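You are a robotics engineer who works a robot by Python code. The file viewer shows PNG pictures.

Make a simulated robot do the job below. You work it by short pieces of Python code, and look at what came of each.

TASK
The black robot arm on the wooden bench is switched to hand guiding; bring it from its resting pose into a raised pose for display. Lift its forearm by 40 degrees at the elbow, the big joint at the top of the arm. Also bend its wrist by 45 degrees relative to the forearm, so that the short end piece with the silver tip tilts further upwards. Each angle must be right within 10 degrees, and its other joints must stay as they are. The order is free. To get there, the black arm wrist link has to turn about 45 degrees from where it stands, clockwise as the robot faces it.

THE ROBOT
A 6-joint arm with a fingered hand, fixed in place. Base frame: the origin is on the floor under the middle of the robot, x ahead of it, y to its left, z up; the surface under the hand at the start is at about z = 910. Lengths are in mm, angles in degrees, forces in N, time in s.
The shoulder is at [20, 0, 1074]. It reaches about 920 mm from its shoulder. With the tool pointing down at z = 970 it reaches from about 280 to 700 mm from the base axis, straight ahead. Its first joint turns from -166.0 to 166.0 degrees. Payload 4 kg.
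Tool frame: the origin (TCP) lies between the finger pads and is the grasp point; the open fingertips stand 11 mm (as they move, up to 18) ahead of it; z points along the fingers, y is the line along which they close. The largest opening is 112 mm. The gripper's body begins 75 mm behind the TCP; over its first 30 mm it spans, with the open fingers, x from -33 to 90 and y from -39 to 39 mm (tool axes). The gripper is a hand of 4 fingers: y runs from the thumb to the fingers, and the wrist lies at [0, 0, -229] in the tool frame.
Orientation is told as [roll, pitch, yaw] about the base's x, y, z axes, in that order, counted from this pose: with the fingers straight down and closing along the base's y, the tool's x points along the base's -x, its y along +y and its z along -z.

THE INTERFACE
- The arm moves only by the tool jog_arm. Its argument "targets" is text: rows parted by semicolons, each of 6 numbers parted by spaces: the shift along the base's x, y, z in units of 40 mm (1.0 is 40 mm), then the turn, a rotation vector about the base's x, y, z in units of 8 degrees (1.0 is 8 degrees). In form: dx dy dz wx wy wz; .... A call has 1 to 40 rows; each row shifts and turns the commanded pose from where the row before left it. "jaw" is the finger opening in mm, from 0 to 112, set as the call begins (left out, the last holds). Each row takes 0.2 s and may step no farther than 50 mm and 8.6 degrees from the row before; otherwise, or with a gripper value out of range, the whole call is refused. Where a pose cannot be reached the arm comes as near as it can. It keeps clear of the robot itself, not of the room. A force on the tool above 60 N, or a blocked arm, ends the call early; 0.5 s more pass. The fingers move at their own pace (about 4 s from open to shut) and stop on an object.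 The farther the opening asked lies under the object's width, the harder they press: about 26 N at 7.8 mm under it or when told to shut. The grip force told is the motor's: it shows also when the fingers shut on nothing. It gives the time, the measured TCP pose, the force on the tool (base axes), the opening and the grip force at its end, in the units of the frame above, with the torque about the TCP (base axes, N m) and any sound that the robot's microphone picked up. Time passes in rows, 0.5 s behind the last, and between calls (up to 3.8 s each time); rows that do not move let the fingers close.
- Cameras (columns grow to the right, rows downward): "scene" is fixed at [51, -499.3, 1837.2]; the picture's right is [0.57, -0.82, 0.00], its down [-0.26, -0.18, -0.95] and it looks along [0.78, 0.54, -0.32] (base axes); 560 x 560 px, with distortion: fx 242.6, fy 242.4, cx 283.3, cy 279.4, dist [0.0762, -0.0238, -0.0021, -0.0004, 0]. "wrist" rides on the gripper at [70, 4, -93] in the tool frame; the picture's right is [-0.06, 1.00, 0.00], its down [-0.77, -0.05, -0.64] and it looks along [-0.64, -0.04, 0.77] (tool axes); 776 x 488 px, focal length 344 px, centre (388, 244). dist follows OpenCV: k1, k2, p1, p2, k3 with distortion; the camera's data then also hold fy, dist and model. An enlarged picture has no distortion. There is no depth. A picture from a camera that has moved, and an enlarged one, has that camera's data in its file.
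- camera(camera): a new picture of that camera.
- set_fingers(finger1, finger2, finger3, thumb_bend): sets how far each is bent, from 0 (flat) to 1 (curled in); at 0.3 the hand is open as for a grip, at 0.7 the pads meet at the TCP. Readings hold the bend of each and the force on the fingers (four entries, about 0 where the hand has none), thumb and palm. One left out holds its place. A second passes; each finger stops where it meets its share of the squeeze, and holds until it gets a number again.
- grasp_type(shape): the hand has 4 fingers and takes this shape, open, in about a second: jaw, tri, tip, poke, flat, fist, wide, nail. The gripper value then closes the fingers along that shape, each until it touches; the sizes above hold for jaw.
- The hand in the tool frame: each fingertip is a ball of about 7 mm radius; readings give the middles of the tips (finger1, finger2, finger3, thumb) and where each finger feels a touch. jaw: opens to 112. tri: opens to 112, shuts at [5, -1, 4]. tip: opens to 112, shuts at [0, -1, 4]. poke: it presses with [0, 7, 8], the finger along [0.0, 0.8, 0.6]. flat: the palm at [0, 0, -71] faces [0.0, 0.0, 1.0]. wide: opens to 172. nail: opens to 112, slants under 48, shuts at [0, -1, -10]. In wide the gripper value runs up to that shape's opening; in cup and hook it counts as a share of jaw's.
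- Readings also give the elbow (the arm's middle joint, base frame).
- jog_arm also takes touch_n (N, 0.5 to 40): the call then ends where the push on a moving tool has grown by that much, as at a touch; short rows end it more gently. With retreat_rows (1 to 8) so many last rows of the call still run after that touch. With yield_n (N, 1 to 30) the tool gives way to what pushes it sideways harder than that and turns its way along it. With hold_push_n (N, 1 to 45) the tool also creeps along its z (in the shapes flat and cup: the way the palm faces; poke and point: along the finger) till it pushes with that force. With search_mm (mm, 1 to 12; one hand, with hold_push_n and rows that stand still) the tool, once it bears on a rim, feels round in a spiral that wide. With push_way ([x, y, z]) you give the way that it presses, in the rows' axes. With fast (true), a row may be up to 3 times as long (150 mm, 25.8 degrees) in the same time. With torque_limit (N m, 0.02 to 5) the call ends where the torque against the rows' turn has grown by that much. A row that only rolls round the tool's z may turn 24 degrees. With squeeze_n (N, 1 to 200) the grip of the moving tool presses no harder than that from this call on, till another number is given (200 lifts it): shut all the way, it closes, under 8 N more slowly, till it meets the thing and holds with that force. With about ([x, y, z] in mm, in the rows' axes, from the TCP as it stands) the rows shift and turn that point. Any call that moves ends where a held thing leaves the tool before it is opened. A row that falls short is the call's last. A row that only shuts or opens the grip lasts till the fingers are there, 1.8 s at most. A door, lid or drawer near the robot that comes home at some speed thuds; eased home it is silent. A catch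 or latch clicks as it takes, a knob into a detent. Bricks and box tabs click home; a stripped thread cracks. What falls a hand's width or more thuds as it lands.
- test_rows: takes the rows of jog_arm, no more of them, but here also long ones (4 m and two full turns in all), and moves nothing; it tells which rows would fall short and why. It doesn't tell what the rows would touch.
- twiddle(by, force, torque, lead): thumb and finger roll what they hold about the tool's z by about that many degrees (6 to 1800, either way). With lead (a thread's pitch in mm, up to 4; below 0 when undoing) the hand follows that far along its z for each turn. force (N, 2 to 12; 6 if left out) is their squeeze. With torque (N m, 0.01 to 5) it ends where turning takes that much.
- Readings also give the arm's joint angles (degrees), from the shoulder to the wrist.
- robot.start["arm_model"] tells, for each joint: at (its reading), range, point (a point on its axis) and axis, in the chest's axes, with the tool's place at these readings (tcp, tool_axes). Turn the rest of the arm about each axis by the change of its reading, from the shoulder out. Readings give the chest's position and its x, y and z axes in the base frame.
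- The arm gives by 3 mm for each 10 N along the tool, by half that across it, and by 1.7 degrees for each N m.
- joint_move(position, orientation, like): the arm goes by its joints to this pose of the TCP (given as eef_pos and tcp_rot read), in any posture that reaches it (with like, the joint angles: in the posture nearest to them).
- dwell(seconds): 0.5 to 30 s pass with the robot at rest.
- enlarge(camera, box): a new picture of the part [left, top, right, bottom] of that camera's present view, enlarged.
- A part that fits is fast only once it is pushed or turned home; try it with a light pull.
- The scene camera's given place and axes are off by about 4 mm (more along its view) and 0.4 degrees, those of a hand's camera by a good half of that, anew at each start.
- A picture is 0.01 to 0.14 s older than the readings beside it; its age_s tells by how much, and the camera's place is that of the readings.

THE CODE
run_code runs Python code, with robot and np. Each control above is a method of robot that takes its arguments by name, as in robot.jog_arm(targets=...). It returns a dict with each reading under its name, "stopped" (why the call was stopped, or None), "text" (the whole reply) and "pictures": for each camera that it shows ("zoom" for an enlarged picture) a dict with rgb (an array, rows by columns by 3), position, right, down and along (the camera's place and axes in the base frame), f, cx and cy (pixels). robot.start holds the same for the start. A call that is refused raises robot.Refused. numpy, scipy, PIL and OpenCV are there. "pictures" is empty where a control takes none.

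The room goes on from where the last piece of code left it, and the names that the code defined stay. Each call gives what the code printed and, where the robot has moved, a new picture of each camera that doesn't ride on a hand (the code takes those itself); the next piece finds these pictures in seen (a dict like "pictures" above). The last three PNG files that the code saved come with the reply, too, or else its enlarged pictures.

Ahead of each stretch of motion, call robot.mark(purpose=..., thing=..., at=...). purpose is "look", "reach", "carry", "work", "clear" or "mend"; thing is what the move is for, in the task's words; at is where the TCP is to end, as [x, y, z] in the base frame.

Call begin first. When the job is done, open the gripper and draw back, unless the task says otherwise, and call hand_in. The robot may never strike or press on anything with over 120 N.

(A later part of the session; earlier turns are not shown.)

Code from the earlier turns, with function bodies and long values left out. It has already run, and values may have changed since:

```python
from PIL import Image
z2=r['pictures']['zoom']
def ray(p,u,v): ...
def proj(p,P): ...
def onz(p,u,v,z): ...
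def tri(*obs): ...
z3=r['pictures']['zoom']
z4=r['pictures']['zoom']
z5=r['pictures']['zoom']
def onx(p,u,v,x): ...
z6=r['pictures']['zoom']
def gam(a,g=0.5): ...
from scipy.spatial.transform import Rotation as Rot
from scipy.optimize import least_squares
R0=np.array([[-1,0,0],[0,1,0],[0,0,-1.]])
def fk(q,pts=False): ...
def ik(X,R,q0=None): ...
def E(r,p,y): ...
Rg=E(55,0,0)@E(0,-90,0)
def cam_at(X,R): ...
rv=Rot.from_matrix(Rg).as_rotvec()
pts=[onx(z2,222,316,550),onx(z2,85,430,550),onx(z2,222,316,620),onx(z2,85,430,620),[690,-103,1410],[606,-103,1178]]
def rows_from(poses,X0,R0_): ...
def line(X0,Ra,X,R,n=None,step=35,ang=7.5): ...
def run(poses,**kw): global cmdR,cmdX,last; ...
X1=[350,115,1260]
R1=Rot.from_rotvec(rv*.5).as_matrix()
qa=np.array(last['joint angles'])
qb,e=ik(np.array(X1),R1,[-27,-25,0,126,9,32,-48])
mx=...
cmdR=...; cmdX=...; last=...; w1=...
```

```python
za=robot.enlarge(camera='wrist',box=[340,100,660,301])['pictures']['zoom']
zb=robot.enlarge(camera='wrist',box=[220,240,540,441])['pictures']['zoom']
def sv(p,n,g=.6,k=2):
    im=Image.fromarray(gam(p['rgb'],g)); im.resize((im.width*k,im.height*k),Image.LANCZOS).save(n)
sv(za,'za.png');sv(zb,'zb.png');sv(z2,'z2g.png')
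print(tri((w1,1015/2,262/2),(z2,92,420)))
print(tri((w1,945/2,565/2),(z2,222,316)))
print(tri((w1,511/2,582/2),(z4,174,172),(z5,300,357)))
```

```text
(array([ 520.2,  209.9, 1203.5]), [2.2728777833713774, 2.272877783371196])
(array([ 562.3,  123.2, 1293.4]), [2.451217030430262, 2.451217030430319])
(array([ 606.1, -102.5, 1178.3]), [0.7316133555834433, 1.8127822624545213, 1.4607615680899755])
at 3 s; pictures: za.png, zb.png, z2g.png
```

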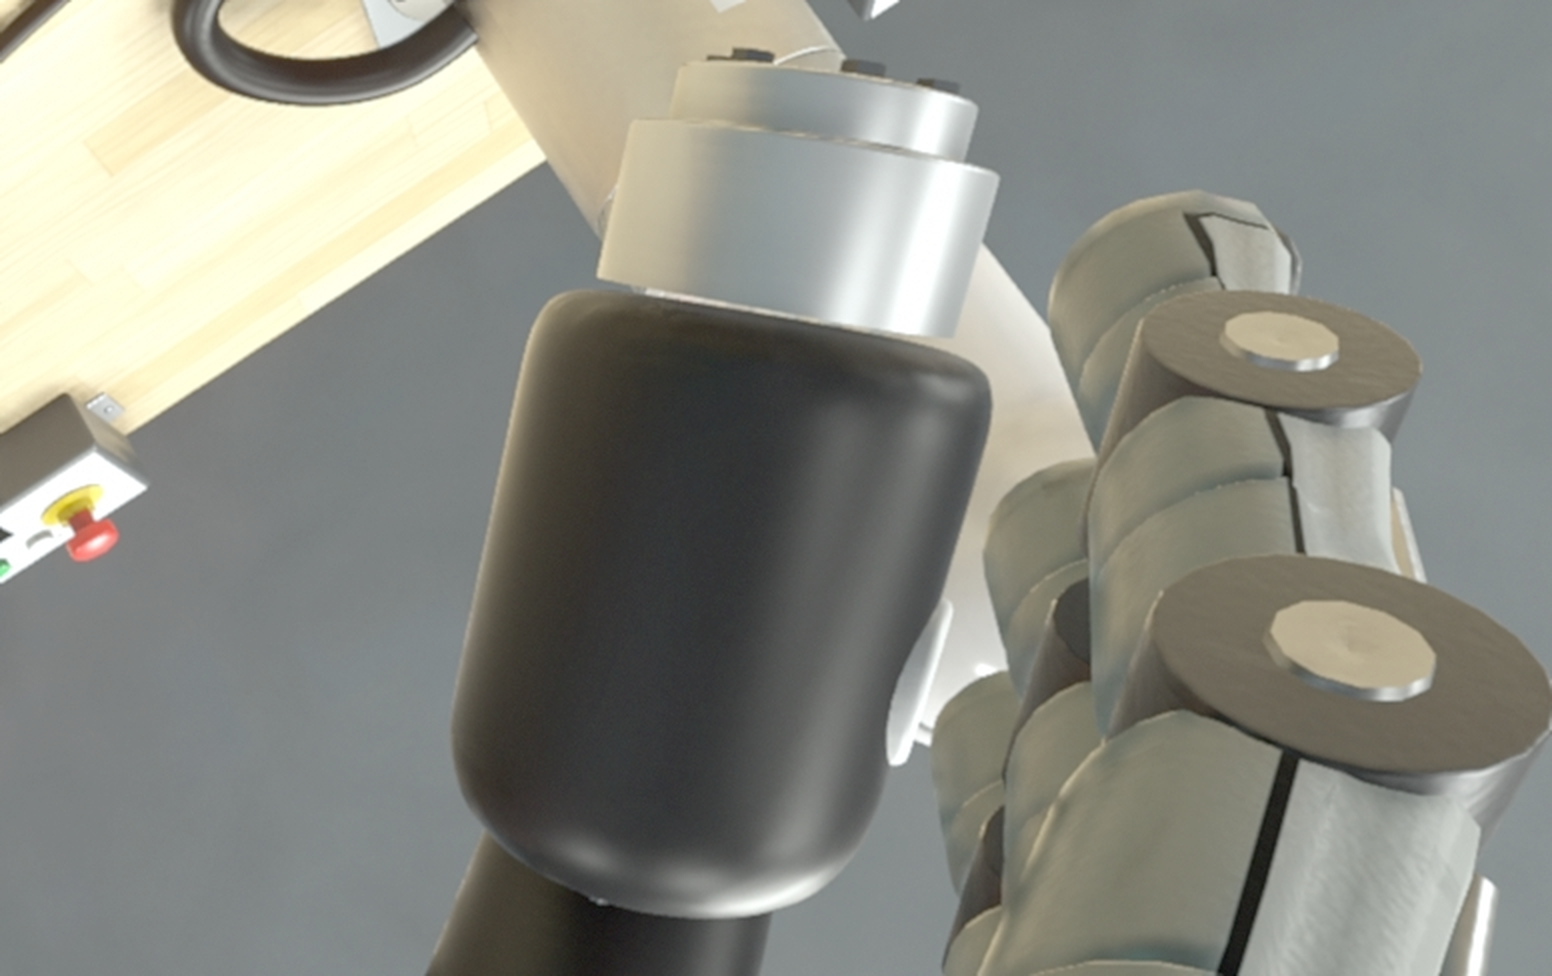

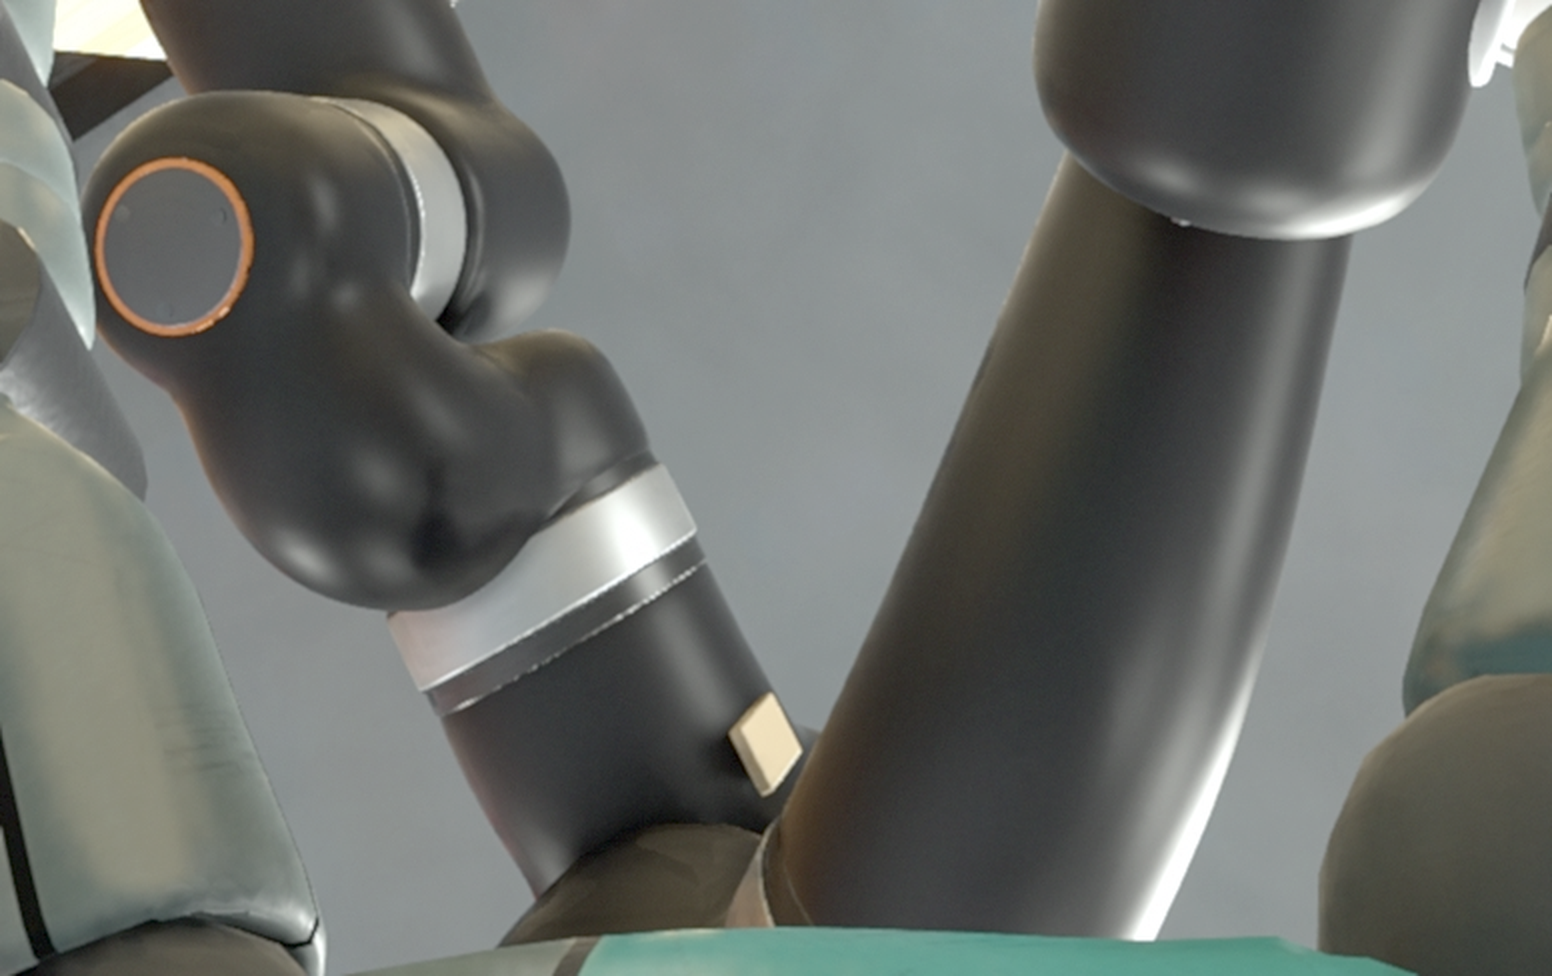

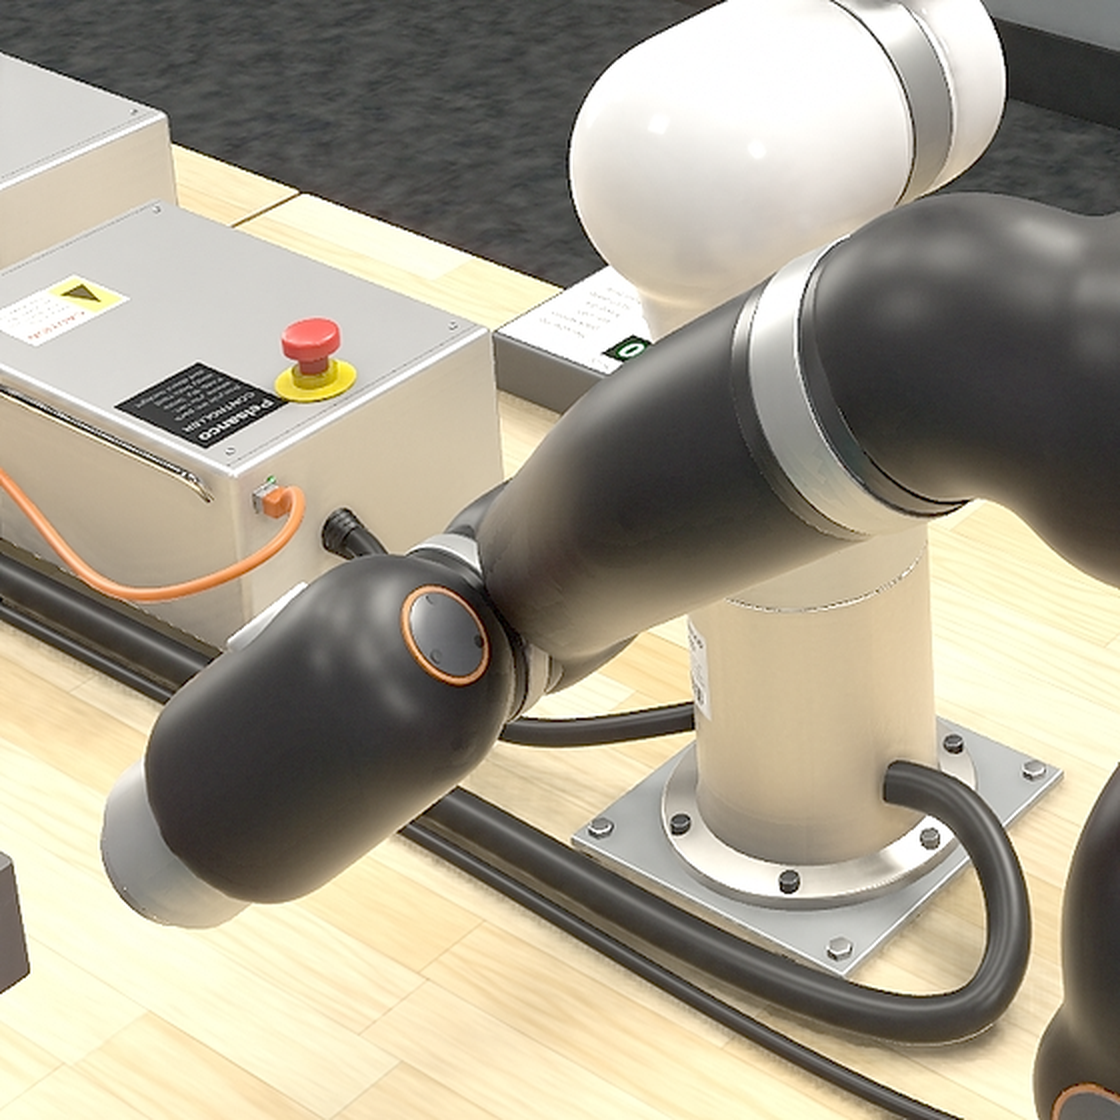

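```python
def dirv(az,el):
    az,el=np.radians([az,el]); return np.array([np.cos(el)*np.cos(az),np.cos(el)*np.sin(az),np.sin(el)])
def azel(d): d=d/np.linalg.norm(d); return np.degrees([np.arctan2(d[1],d[0]),np.arcsin(d[2])])
def rays(p,pts,k=1): return [ray(p,(u+.5)/k-.5,(v+.5)/k-.5) for u,v in pts]
def ldist(rs,P,a):
    out=[]
    for o,d in rs:
        n=np.cross(d,a); out.append(abs((P-o)@n)/np.linalg.norm(n))
    return np.array(out)
k6=1000/560
blk=rays(za,[(522,360),(495,490),(470,620),(456,690),(988,430),(965,520),(945,595)],2)+rays(z6,[(220,430),(290,372),(440,728),(550,652),(640,588)],k6)
sil=rays(za,[(630,125),(598,275),(999,178),(952,335)],2)+rays(z6,[(160,537),(300,780),(325,763)],k6)
def f(v):
    P=np.array([v[0],v[1],1250]);a=dirv(v[2],v[3])
    return np.r_[ldist(blk,P,a)-v[4],ldist(sil,P,a)-v[5]]
s=least_squares(f,[540,165,115,-43,38,30]);print(s.x,s.fun)
def orange(p,box):
    a=p['rgb'].astype(float); m=(a[...,0]>1.45*a[...,1])&(a[...,0]>2.0*a[...,2])&(a[...,0]>90)
    vv,uu=np.nonzero(m); k=(uu>box[0])&(uu<box[2])&(vv>box[1])&(vv<box[3]); return np.c_[uu[k],vv[k]]
def circ_res(rs,C,n,r):
    O=np.array([x[0] for x in rs]);D=np.array([x[1] for x in rs])
    t=((C-O)@n)/(D@n); Q=O+D*t[:,None]-C; L=np.linalg.norm(Q,axis=1); U=Q/L[:,None]
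    T=np.cross(n,U); m=np.cross(D,T); m/=np.linalg.norm(m,axis=1)[:,None]
    return (L-r)*np.abs((m*U).sum(1))
def sub(a,n=150): return a[np.linspace(0,len(a)-1,n).astype(int)]
sh=[rays(z4,sub(orange(z4,[143,135,208,210]))),rays(zb,sub(orange(zb,[40,70,135,175]))),rays(z5,sub(orange(z5,[250,310,350,405])))]
def f(v):
    n=dirv(v[3],v[4]); return np.concatenate([circ_res(rs,v[:3]+(v[6+3*i:9+3*i]),n,v[5]) for i,rs in enumerate(sh)]+[v[6:]*.5])
s2=least_squares(f,np.r_[606,-103,1178,20,0,25,np.zeros(9)],loss='soft_l1');print('shoulder cap',s2.x,np.std(s2.fun))
wc=rays(z6,sub(orange(z6,[305,140,400,245])))
def f(v): return circ_res(wc,np.array([562,v[0],v[1]]),dirv(v[2],v[3]),v[4])
s3=least_squares(f,[123,1293,115,-43,16],loss='soft_l1');print('wrist cap',s3.x,np.std(s3.fun))
sv(z3,'z3g.png',.55)
```

```text
[566.2 165.4 102.9 -44.5  41.4  31.8] [ 0.9  0.4 -0.4 -0.8  0.6  0.7  0.8 -1.2 -1.5 -0.9  0.4  1.   0.6  0.1
  1.3  0.3 -1.  -0.9 -0.5]
shoulder cap [ 604.7 -102.2 1178.5    0.6   -0.1   20.9   -0.3   -1.7   -0.8   -0.5
    0.8    0.6    0.8    0.5    0.2] 0.5236134642783786
wrist cap [ 120.8 1291.5  115.4  -43.8   15.9] 0.5498281914923435
at 3 s; pictures: z3g.png
```

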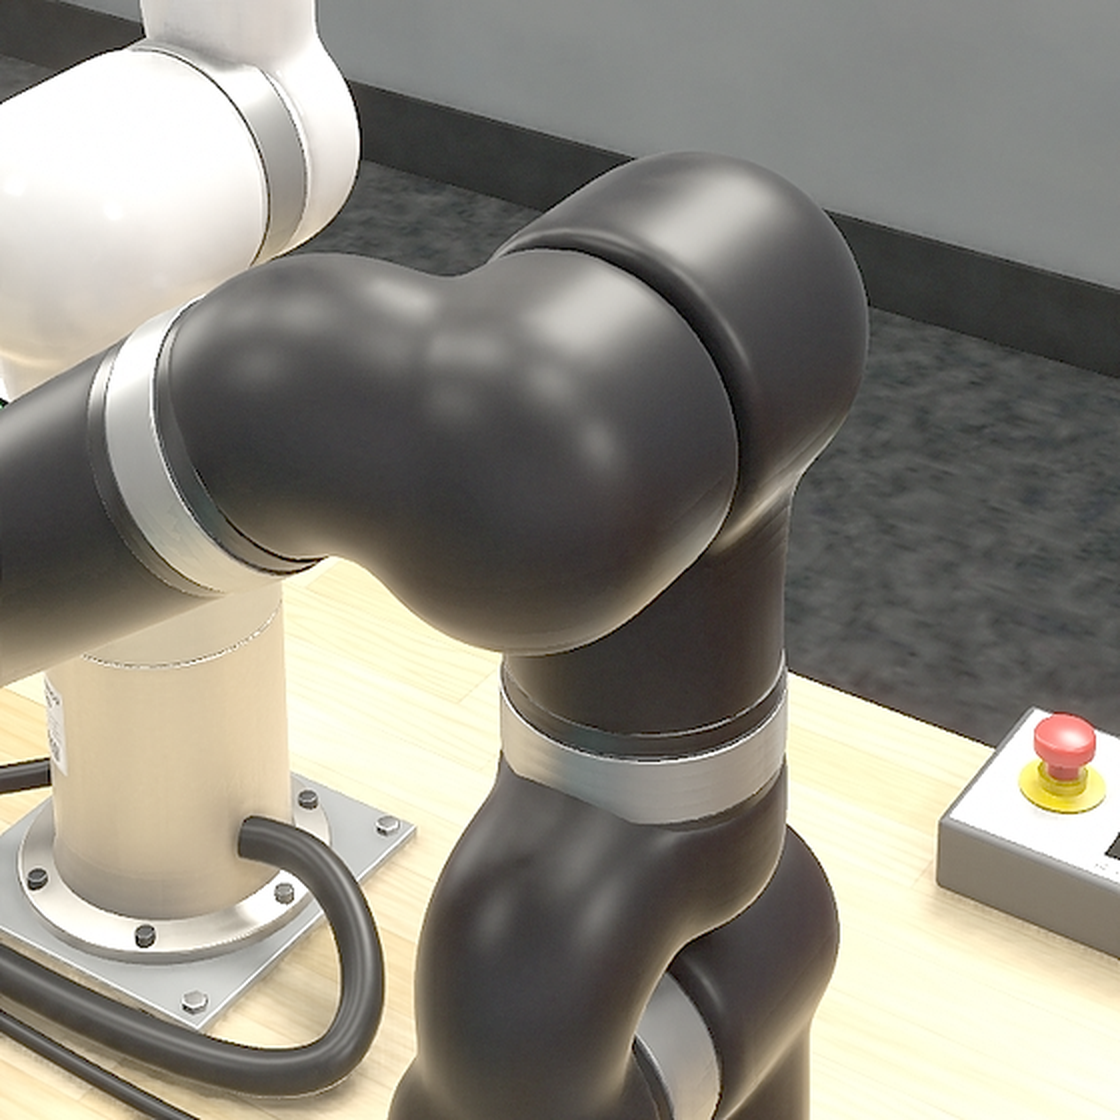

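```python
print(w1['position'])
e_near=rays(za,[(600,279),(650,288),(750,303),(850,322),(945,337)],2)
e_far=rays(za,[(635,121),(700,122),(800,134),(900,152),(970,166),(995,174)],2)
e_far2=rays(z6,[(105,620),(104,675),(121,719),(152,757),(185,782),(215,794),(250,798),(280,792),(118,580)],k6)
e_fl=rays(za,[(685,65),(750,62),(820,70),(900,83),(970,100)],2)
fl=rays(za,[(680,72),(671,113),(977,107),(965,157)],2)
def f(v):
    P=v[:3];a=dirv(v[3],v[4]);r,L,r2,L2=v[5:9]
    return np.r_[ldist(sil,P,a)-r,circ_res(e_far,P,a,r),circ_res(e_far2,P,a,r),[ (a@d)*300 for o,d in e_near],(P-a*L-e_near[0][0])@a,ldist(fl,P,a)-r2,circ_res(e_fl,P+a*L2,a,r2)]
def cdist(rs,C,n,r,N=1440):
    u=np.cross(n,[.1,.2,1]);u/=np.linalg.norm(u);w=np.cross(n,u);th=np.linspace(0,2*np.pi,N,endpoint=False)
    Q=C+r*(np.outer(np.cos(th),u)+np.outer(np.sin(th),w));T=-np.outer(np.sin(th),u)+np.outer(np.cos(th),w);out=[]
    for o,d in rs:
        c=np.cross(Q-o,d);i=np.argmin((c*c).sum(1));m=np.cross(d,T[i]);m/=np.linalg.norm(m)
        out.append(abs((Q[i]-o)@m))
    return np.array(out)
def f(v):
    P=v[:3];a=dirv(v[3],v[4]);r,L,r2,L2=v[5:9]
    return np.r_[ldist(sil,P,a)-r,cdist(e_far,P,a,r),cdist(e_far2,P,a,r),[ (a@d)*30 for o,d in e_near],cdist(e_near,P-a*L,a,r),ldist(fl,P,a)-r2,cdist(e_fl,P+a*L2,a,r2)]
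s=least_squares(f,[520,212,1200,115,-43,29,25,23,10]);print('tip',s.x,s.fun)
tipC=s.x[:3];tipA=dirv(*s.x[3:5])
print('black radii',ldist(blk,tipC,tipA))
o,d=ray(z2,222,316); print('cap ray dist',ldist([(o,d)],tipC,tipA))
# upper ring
u_top=rays(z3,[(503,690),(520,720),(560,745),(620,760),(680,760),(740,742),(775,715),(787,685)],2)+rays(zb,[(422,691),(480,660),(540,626),(600,592),(660,555),(694,534)],2)
u_s=rays(z3,[(500,730),(788,720)],2)+rays(zb,[(400,645),(680,497)],2)
def f(v): return np.r_[cdist(u_top,v[:3],dirv(0,90)+np.r_[v[3:5],0]/57.3,v[5]),ldist(u_s,v[:3],dirv(0,90)+np.r_[v[3:5],0]/57.3)-v[5]]
s=least_squares(f,[700,-103,1300,0,0,45]);print('upper ring',s.x,s.fun)
# forearm ring (one view: depth fixed by x)
f1=rays(z3,[(185,307),(163,340),(153,390),(160,440),(182,490),(215,535),(255,567),(285,575)],2)
f2=rays(z3,[(135,333),(113,365),(105,415),(113,465),(135,515),(170,560),(205,585),(235,594)],2)
def f(v):
    C=np.array([630,v[0],v[1]]);a=dirv(v[2],v[3]); return np.r_[cdist(f1,C,a,v[4]),cdist(f2,C+a*v[5],a,v[4])]
s=least_squares(f,[5,1385,110,-25,45,17]);print('fore ring',s.x,s.fun)
g=rays(z3,[(505,256),(545,248),(590,255),(640,278),(690,325),(722,375),(737,430),(736,485),(722,525)],2)
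def f(v): return cdist(g,np.array([680,v[0],v[1]]),dirv(v[2],v[3]),v[4])
s=least_squares(f,[-103,1410,15,0,50]);print('elbow gap',s.x,s.fun)
wr1=rays(z6,[(572,217),(600,206),(630,210),(660,225),(685,248),(752,365),(758,400),(755,440),(742,470)],k6)
wr2=rays(z6,[(605,196),(630,188),(660,195),(678,205),(789,380),(787,415),(778,440)],k6)
def f(v):
    C=np.array([590,v[0],v[1]]);a=dirv(v[2],v[3]); return np.r_[cdist(wr1,C,a,v[4]),cdist(wr2,C+a*v[5],a,v[4])]
s=least_squares(f,[150,1265,20,0,35,10]);print('wrist ring',s.x,s.fun)
```

```text
[ 239.3  132.8 1286.4]
tip [ 521.3  212.4 1201.3  114.7  -41.6   30.1   28.1   23.6   10.4] [-2.1 -2.5  0.8  0.7 -2.8  1.5  1.7  1.9  0.5  1.6  0.9  0.4  1.8  1.6
  0.   0.5  0.6  0.9  1.1  1.3  1.6  2.3 -0.6 -0.6 -0.6 -0.6 -0.6  0.5
  0.2  0.4  0.2  0.1 -1.6 -1.7  1.2  1.5  2.3  0.9  1.7  1.1  1.6]
black radii [37.2 36.9 36.2 36.  40.3 41.  41.4 37.5 38.1 39.8 40.3 40.5]
cap ray dist [1.2]
upper ring [ 703.8 -102.1 1305.6   -1.    -0.2   44.8] [ 0.2  0.6  0.3  0.1  0.   0.1  0.3  0.1  0.3  0.2  0.1  0.2  0.1  0.
 -0.1  0.3 -0.8 -0.2]
fore ring [ -11.1 1395.   102.7  -34.4   43.    19.5] [0.1 0.5 0.2 0.3 0.2 0.3 0.3 0.4 0.  0.3 0.4 0.2 0.2 0.4 0.3 0.1]
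elbow gap [ -93.2 1403.1    3.7   -3.2   52.2] [0.  0.1 0.1 0.1 0.2 0.2 0.1 0.1 0. ]
wrist ring [ 148.  1263.3   -0.6   -0.2   32.5    8. ] [0.  0.  0.2 0.3 0.  0.1 0.1 0.3 0.1 0.1 0.1 0.2 0.5 0.4 0.2 0. ]
at 3 s; pictures: none, as the robot has not moved
```

```python
def shift(rs,dv): return [(o+dv,d) if o[2]>1800 else (o,d) for o,d in rs]
def f(v):
    P=v[:3];a=dirv(v[3],v[4]);r,L,r2,L2=v[5:9];dv=v[9:12]
    return np.r_[ldist(shift(sil,dv),P,a)-r,cdist(e_far,P,a,r),cdist(shift(e_far2,dv),P,a,r),cdist(e_near,P-a*L,a,r),ldist(fl,P,a)-r2,cdist(e_fl,P+a*L2,a,r2),dv*.1,
      .2*circ_res(shift(wc,dv),P-a*v[12],a,v[13])]
s=least_squares(f,[520,212,1200,115,-43,29,25,23,10,0,0,0,133,16]);print('tip',s.x,np.abs(s.fun).max())
tipC=s.x[:3];tipA=dirv(*s.x[3:5]);dsc=s.x[9:12]
print('black radii',ldist(shift(blk,dsc),tipC,tipA))
def tri_r(rs):
    A=np.zeros((3,3));b=np.zeros(3)
    for o,d in rs: M=np.eye(3)-np.outer(d,d);A+=M;b+=M@o
    X=np.linalg.solve(A,b);return X,[np.linalg.norm(np.cross(X-o,d)) for o,d in rs]
zt=np.array([1,0,0])-tipA*tipA[0];zt/=np.linalg.norm(zt);yt=np.cross(zt,tipA)
Tg=np.c_[tipA,yt,zt];print(np.round(Tg,3).tolist())
for a_,b_ in [((948,603),(297,362)),((897,762),(412,268))]:
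    X,e=tri_r(rays(za,[a_],2)+shift(rays(z6,[b_],k6),dsc));print('white',X,e,(X-tipC)@Tg)
for az in (0,10,25):
    def f(v):
        C=np.array([590,v[0],v[1]]);a=dirv(az,0); return np.r_[cdist(wr1,C,a,v[2]),cdist(wr2,C+a*v[3],a,v[2])]
    s=least_squares(f,[150,1265,35,10]);print(az,'wrist ring',s.x,np.sqrt(np.mean(s.fun**2)))
    def f(v): return cdist(g,np.array([666,v[0],v[1]]),dirv(az,0),v[2])
    s=least_squares(f,[-103,1410,50]);print(az,'elbow gap',s.x,np.sqrt(np.mean(s.fun**2)))
Rg=Tg@R0.T; G=tipC-tipA*52; Pre=G-zt*80
print(G,Pre,ik(Pre,Rg,qb),ik(G,Rg,qb))
print(robot.test_rows(targets=rows_from(line(cmdX,cmdR,Pre,Rg)+line(Pre,Rg,G,Rg),cmdX,cmdR))['text'])
print(proj(cam_at(Pre,Rg),[tipC,G,[550,149,1264],[640,-102,1412]]))
```

```text
tip [ 518.5  211.2 1204.6  117.2  -42.4   29.1   25.3   23.1    9.7    0.4
    3.1    2.6  131.8   16.1] 0.6286926832786299
black radii [39.2 39.5 39.5 39.6 37.6 38.  38.2 38.8 39.  38.2 39.5 40.2]
[[-0.337, 0.0, 0.941], [0.657, 0.716, 0.236], [-0.674, 0.698, -0.242]]
white [ 532.8  192.2 1279.2] [np.float64(0.32896975798636763), np.float64(0.32896975798640093)] [-67.6  38.5  -9. ]
white [ 550.3  174.3 1298.4] [np.float64(0.8262424850889645), np.float64(0.8262424850890617)] [-98.2  39.1  -1.4]
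0 wrist ring [ 148.1 1263.3   32.4    8.1] 0.2407520458497813
0 elbow gap [-105.2 1415.8   50. ] 0.22343700213768725
10 wrist ring [ 153.9 1259.9   33.8    9. ] 0.9943073213410533
10 elbow gap [ -99.  1412.    52.3] 0.5877511702488922
25 wrist ring [ 168.6 1249.6   40.4    9.8] 1.669288078773346
25 elbow gap [ -87.6 1402.5   59.5] 0.9587594733947925
[ 536.   177.  1239.6] [ 460.7  158.2 1258.9] (array([-29.7,  -7.3,   0. , 134.4,  16.4, -21.7, -33.9]), np.float64(3.596543083522355e-13)) (array([-24.9,   4.9,   0. , 124.8,  11.6, -25. , -36.4]), np.float64(7.375003077436727e-12))
every row is in reach
fingertips at the last pose, as now bent (base frame): [[534.0, 235.0, 1269.0], [541.0, 222.0, 1282.0], [547.0, 210.0, 1295.0], [539.0, 132.0, 1194.0]]
[[381.1  14.5]
 [388.4 134.7]
 [387.3 199.5]
 [335.6 431.1]]
at 3 s; pictures: scene
```

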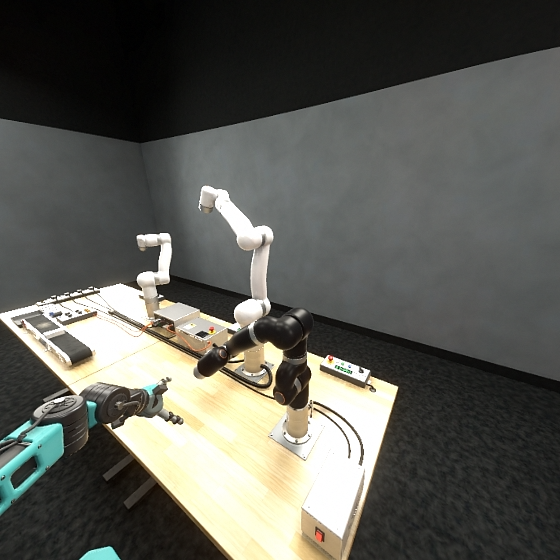

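```python
G=tipC-tipA*46; Pre=G-zt*80
robot.mark(purpose='reach',thing='black arm end piece with the silver tip',at=G.round(1).tolist())
run(line(cmdX,cmdR,Pre,Rg,step=25,ang=6))
w2=robot.camera(camera='wrist')['pictures']['wrist']; sv(w2,'w2.png',.6)
```

```text
time_s: 4.3
eef_pos: [457.7, 160.1, 1253.2]
tcp_rot: [70.6, -42.3, -62.8]
contact_force: [0.5, -0.7, 0.5]
ft_torque: [-0.02, 0.02, -0.02]
opening: 111.9
gripper_force: 0.1
shape: jaw
bend: [0.3, 0.3, 0.3, 0.3]
finger forces: [0.0, 0.1, 0.0, 0.0, 0.0, 0.0]
fingertips: [[18.5, 62.2, 5.3], [0.5, 62.2, 5.2], [-19.3, 61.8, 4.5], [0.2, -63.7, 2.9]]
joint angles: [-31.4, -7.1, 0.0, 135.3, 18.4, -22.2, -32.3]
elbow: [12.3, -5.0, 1465.5]
joints allow a turn about the tool's z of: [200.0, -140.0]
chest position: [-0.8, 0.5, 1074.1]
chest axes: [[1.0, 0.0, 0.0], [0.0, 1.0, 0.0], [0.0, 0.0, 1.0]]
at 4 s; pictures: scene, w2.png
```

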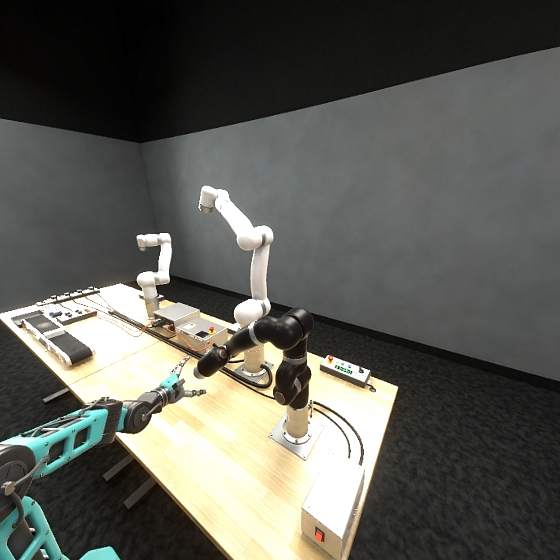

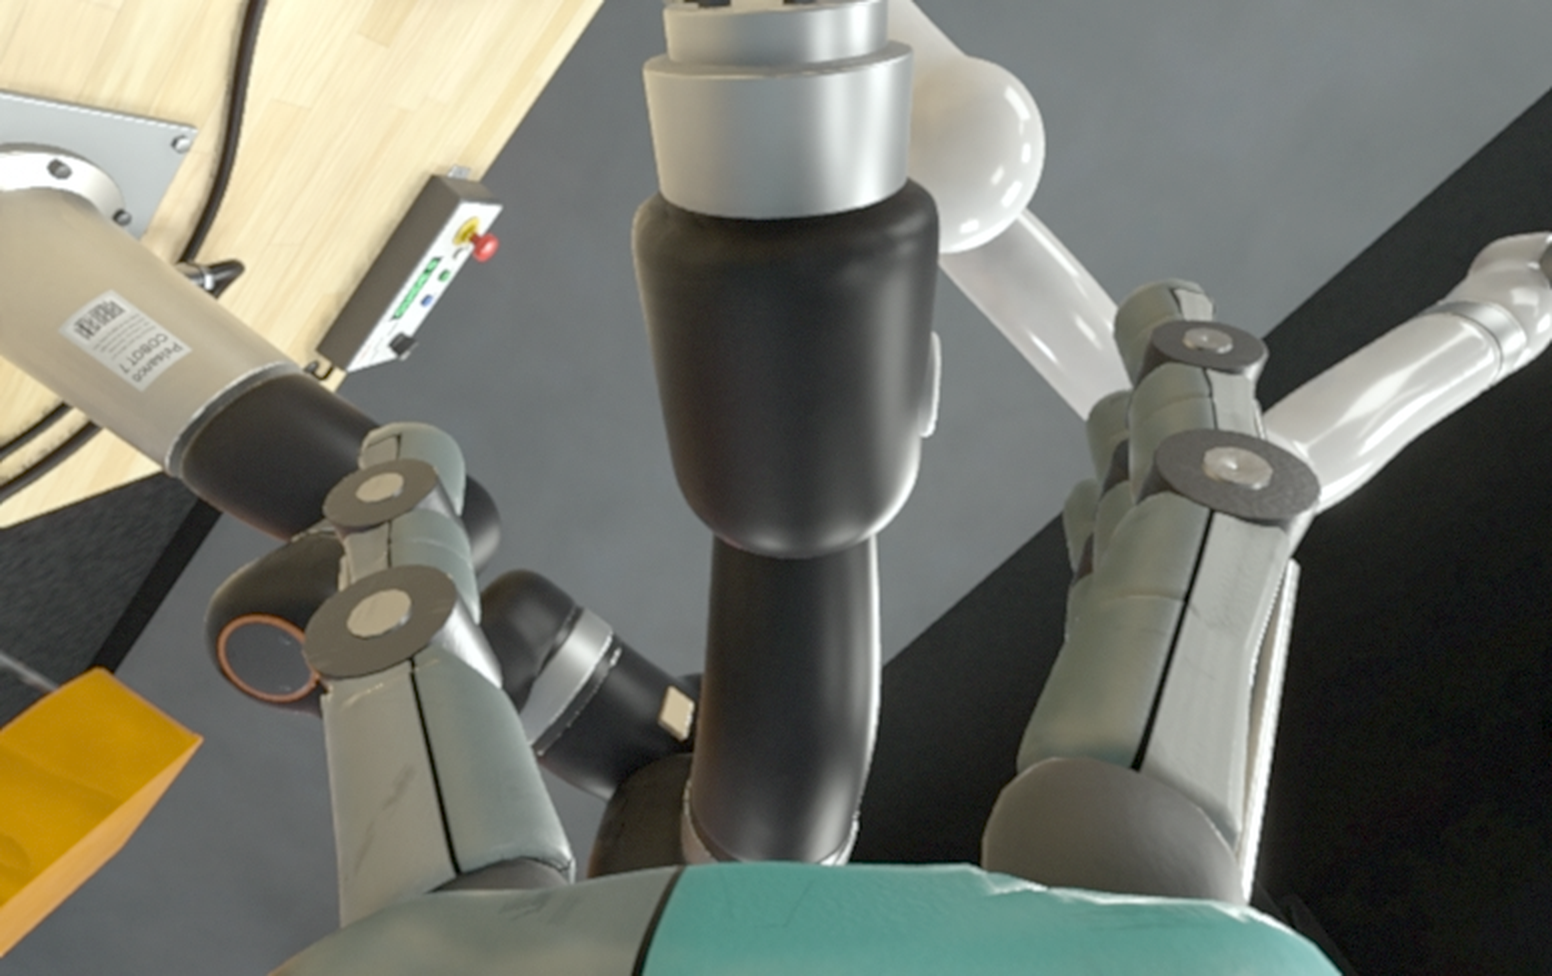

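```python
blk2=rays(w2,[(637,280),(650,350),(662,420),(938,250),(933,310),(920,450)],2)
sil2=rays(w2,[(644,80),(658,180),(912,60),(908,165)],2)
ef3=rays(w2,[(650,69),(700,75),(780,76),(850,67),(900,55)],2)
def f(v):
    P=v[:3];a=dirv(v[3],v[4]);r,L,r2,L2=v[5:9];dv=v[9:12]
    return np.r_[ldist(shift(sil,dv)+sil2,P,a)-r,cdist(e_far+ef3,P,a,r),cdist(shift(e_far2,dv),P,a,r),cdist(e_near,P-a*L,a,r),ldist(fl,P,a)-r2,cdist(e_fl,P+a*L2,a,r2),dv*.1,
      .2*circ_res(shift(wc,dv),P-a*v[12],a,v[13]),ldist(shift(blk,dv)+blk2,P,a)-v[14]]
s=least_squares(f,[518.5,211,1204.6,117,-42.4,29,25,23,10,0,3,3,132,16,39]);print('tip',s.x,np.abs(s.fun).max(),s.fun[-18:])
tipC=s.x[:3];tipA=dirv(*s.x[3:5]);dsc=s.x[9:12];capC=tipC-tipA*s.x[12];capR=s.x[13]
el=rays(w2,[(688,755),(660,757),(635,770),(612,797),(597,830),(588,870)],2)+rays(zb,[(755,830),(700,824),(650,829),(600,845),(550,885),(502,942)],2)+shift(rays(z3,[(400,595),(440,632),(490,652),(540,655),(600,638),(650,605),(700,555)],2),dsc)
el2=shift(rays(z3,[(540,220),(600,175),(660,154),(720,155),(780,180),(830,220),(860,270),(868,330),(855,395),(825,445)],2),dsc)+rays(w2,[(695,675)],2)+rays(zb,[(810,728)],2)
def segd(rs,A,B):
    Q=A+np.linspace(0,1,200)[:,None]*(B-A)
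    return np.array([np.linalg.norm(np.cross(Q-o,d),axis=1).min() for o,d in rs])
ex=np.array([1.,0,0])
def f(v):
    C=v[:3];return np.r_[cdist(shift(g,dsc),C,ex,v[3]),segd(el,C,C-ex*v[4])-v[5],segd(el2,C+ex*10,C+ex*v[6])-v[7]]
s=least_squares(f,[666,-102,1416,50,30,52,50,50]);print('elbow',s.x,s.fun)
Ec=s.x[:3]
f2w=rays(w2,[(691,785),(689,815),(698,840),(720,860),(825,860),(848,840),(858,815)],2)+rays(zb,[(775,825),(762,860),(765,900),(773,925)],2)
def f(v):
    C=v[:3];a=dirv(v[3],v[4]); return np.r_[cdist(shift(f1,dsc),C,a,v[5]),cdist(shift(f2,dsc)+f2w,C+a*v[6],a,v[5])]
s=least_squares(f,[630,-11,1395,103,-34,43,19]);print('fore ring',s.x,s.fun);FR=s.x.copy()
for x in (580,590,600,610):
    def f(v):
        C=np.array([x,v[0],v[1]]); return np.r_[cdist(shift(wr1,dsc),C,ex,v[2]),cdist(shift(wr2,dsc),C+ex*v[3],ex,v[2])]
    s=least_squares(f,[150,1265,35,10]);d=s.x[:2]-tipC[1:];a2=tipA[1:]
    print(x,s.x,'t',-(d@a2)/(a2@a2),'off',(a2[0]*d[1]-a2[1]*d[0])/np.linalg.norm(a2))
print(capC)
```

```text
tip [ 528.6  212.9 1202.1  112.5  -42.8   30.    26.    24.     9.7    3.8
   -2.9    6.6  138.3   15.8   39.4] 1.2004062786952474 [-0.1 -0.2 -0.6 -0.8  0.1  0.5  0.7 -0.3 -0.  -0.8  0.2  0.7  0.9  0.8
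  0.9 -0.5 -0.5 -0.9]
elbow [ 661.9 -103.9 1417.1   59.1   15.2   54.    73.9   54.1] [ 4.2  1.2  1.   2.9  3.4  3.3  1.6  1.   3.9 -5.4 -1.6  0.7  1.9  3.1
  3.3  0.5 -0.2  0.2  1.4  1.2  0.8 -1.2  0.2  0.4 -0.  -1.1 -1.8 -2.2
  0.   1.4  0.8  0.3 -0.8 -0.1  0.2 -0.9 -1.6 -1.9  0.9  1.7]
fore ring [ 620.7  -26.3 1411.8  101.7  -37.1   42.2   19.4] [0.2 0.7 0.3 0.1 0.2 0.1 0.8 0.6 1.  0.6 0.3 0.1 0.2 0.2 0.3 0.5 0.4 0.9
 1.7 0.7 1.5 0.3 0.1 0.9 0.9 0.6 0.3]
580 [ 128.6 1284.6   31.6    7.9] t 122.80384744987356 off -1.5255779274371266
590 [ 140.6 1273.9   32.2    8. ] t 106.1156614827647 off -0.5333438815889705
600 [ 152.6 1263.3   32.8    8.2] t 89.42747576502734 off 0.4588901628395533
610 [ 164.7 1252.6   33.4    8.3] t 72.73929000561925 off 1.4511242318058901
[ 567.3  119.2 1296.2]
at 4 s; pictures: none, as the robot has not moved
```

```python
r=robot.camera(camera='wrist');w2b=r['pictures']['wrist'];print(w2['position'],w2b['position'],np.abs(w2['rgb'].astype(float)-w2b['rgb']).mean())
zc=robot.enlarge(camera='wrist',box=[0,30,320,231])['pictures']['zoom'];sv(zc,'zc.png',.8)
zd=robot.enlarge(camera='wrist',box=[240,0,560,201])['pictures']['zoom'];sv(zd,'zd.png',.7)
ze=robot.enlarge(camera='scene',box=[155,325,248,418])['pictures']['zoom'];sv(ze,'ze.png',.7)
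T=E(*last['tcp_rot'])@R0
tips=np.array(last['eef_pos'])+np.array(last['fingertips'])@T.T
print(proj(ze,tips)*2+.5)
```

```text
[ 347.1  188.4 1230.2] [ 347.1  188.4 1230.2] 1.0328933933299533
[[312.7 443.7]
 [350.  412.5]
 [390.8 379.6]
 [575.  788.6]]
at 4 s; pictures: zc.png, zd.png, ze.png
```

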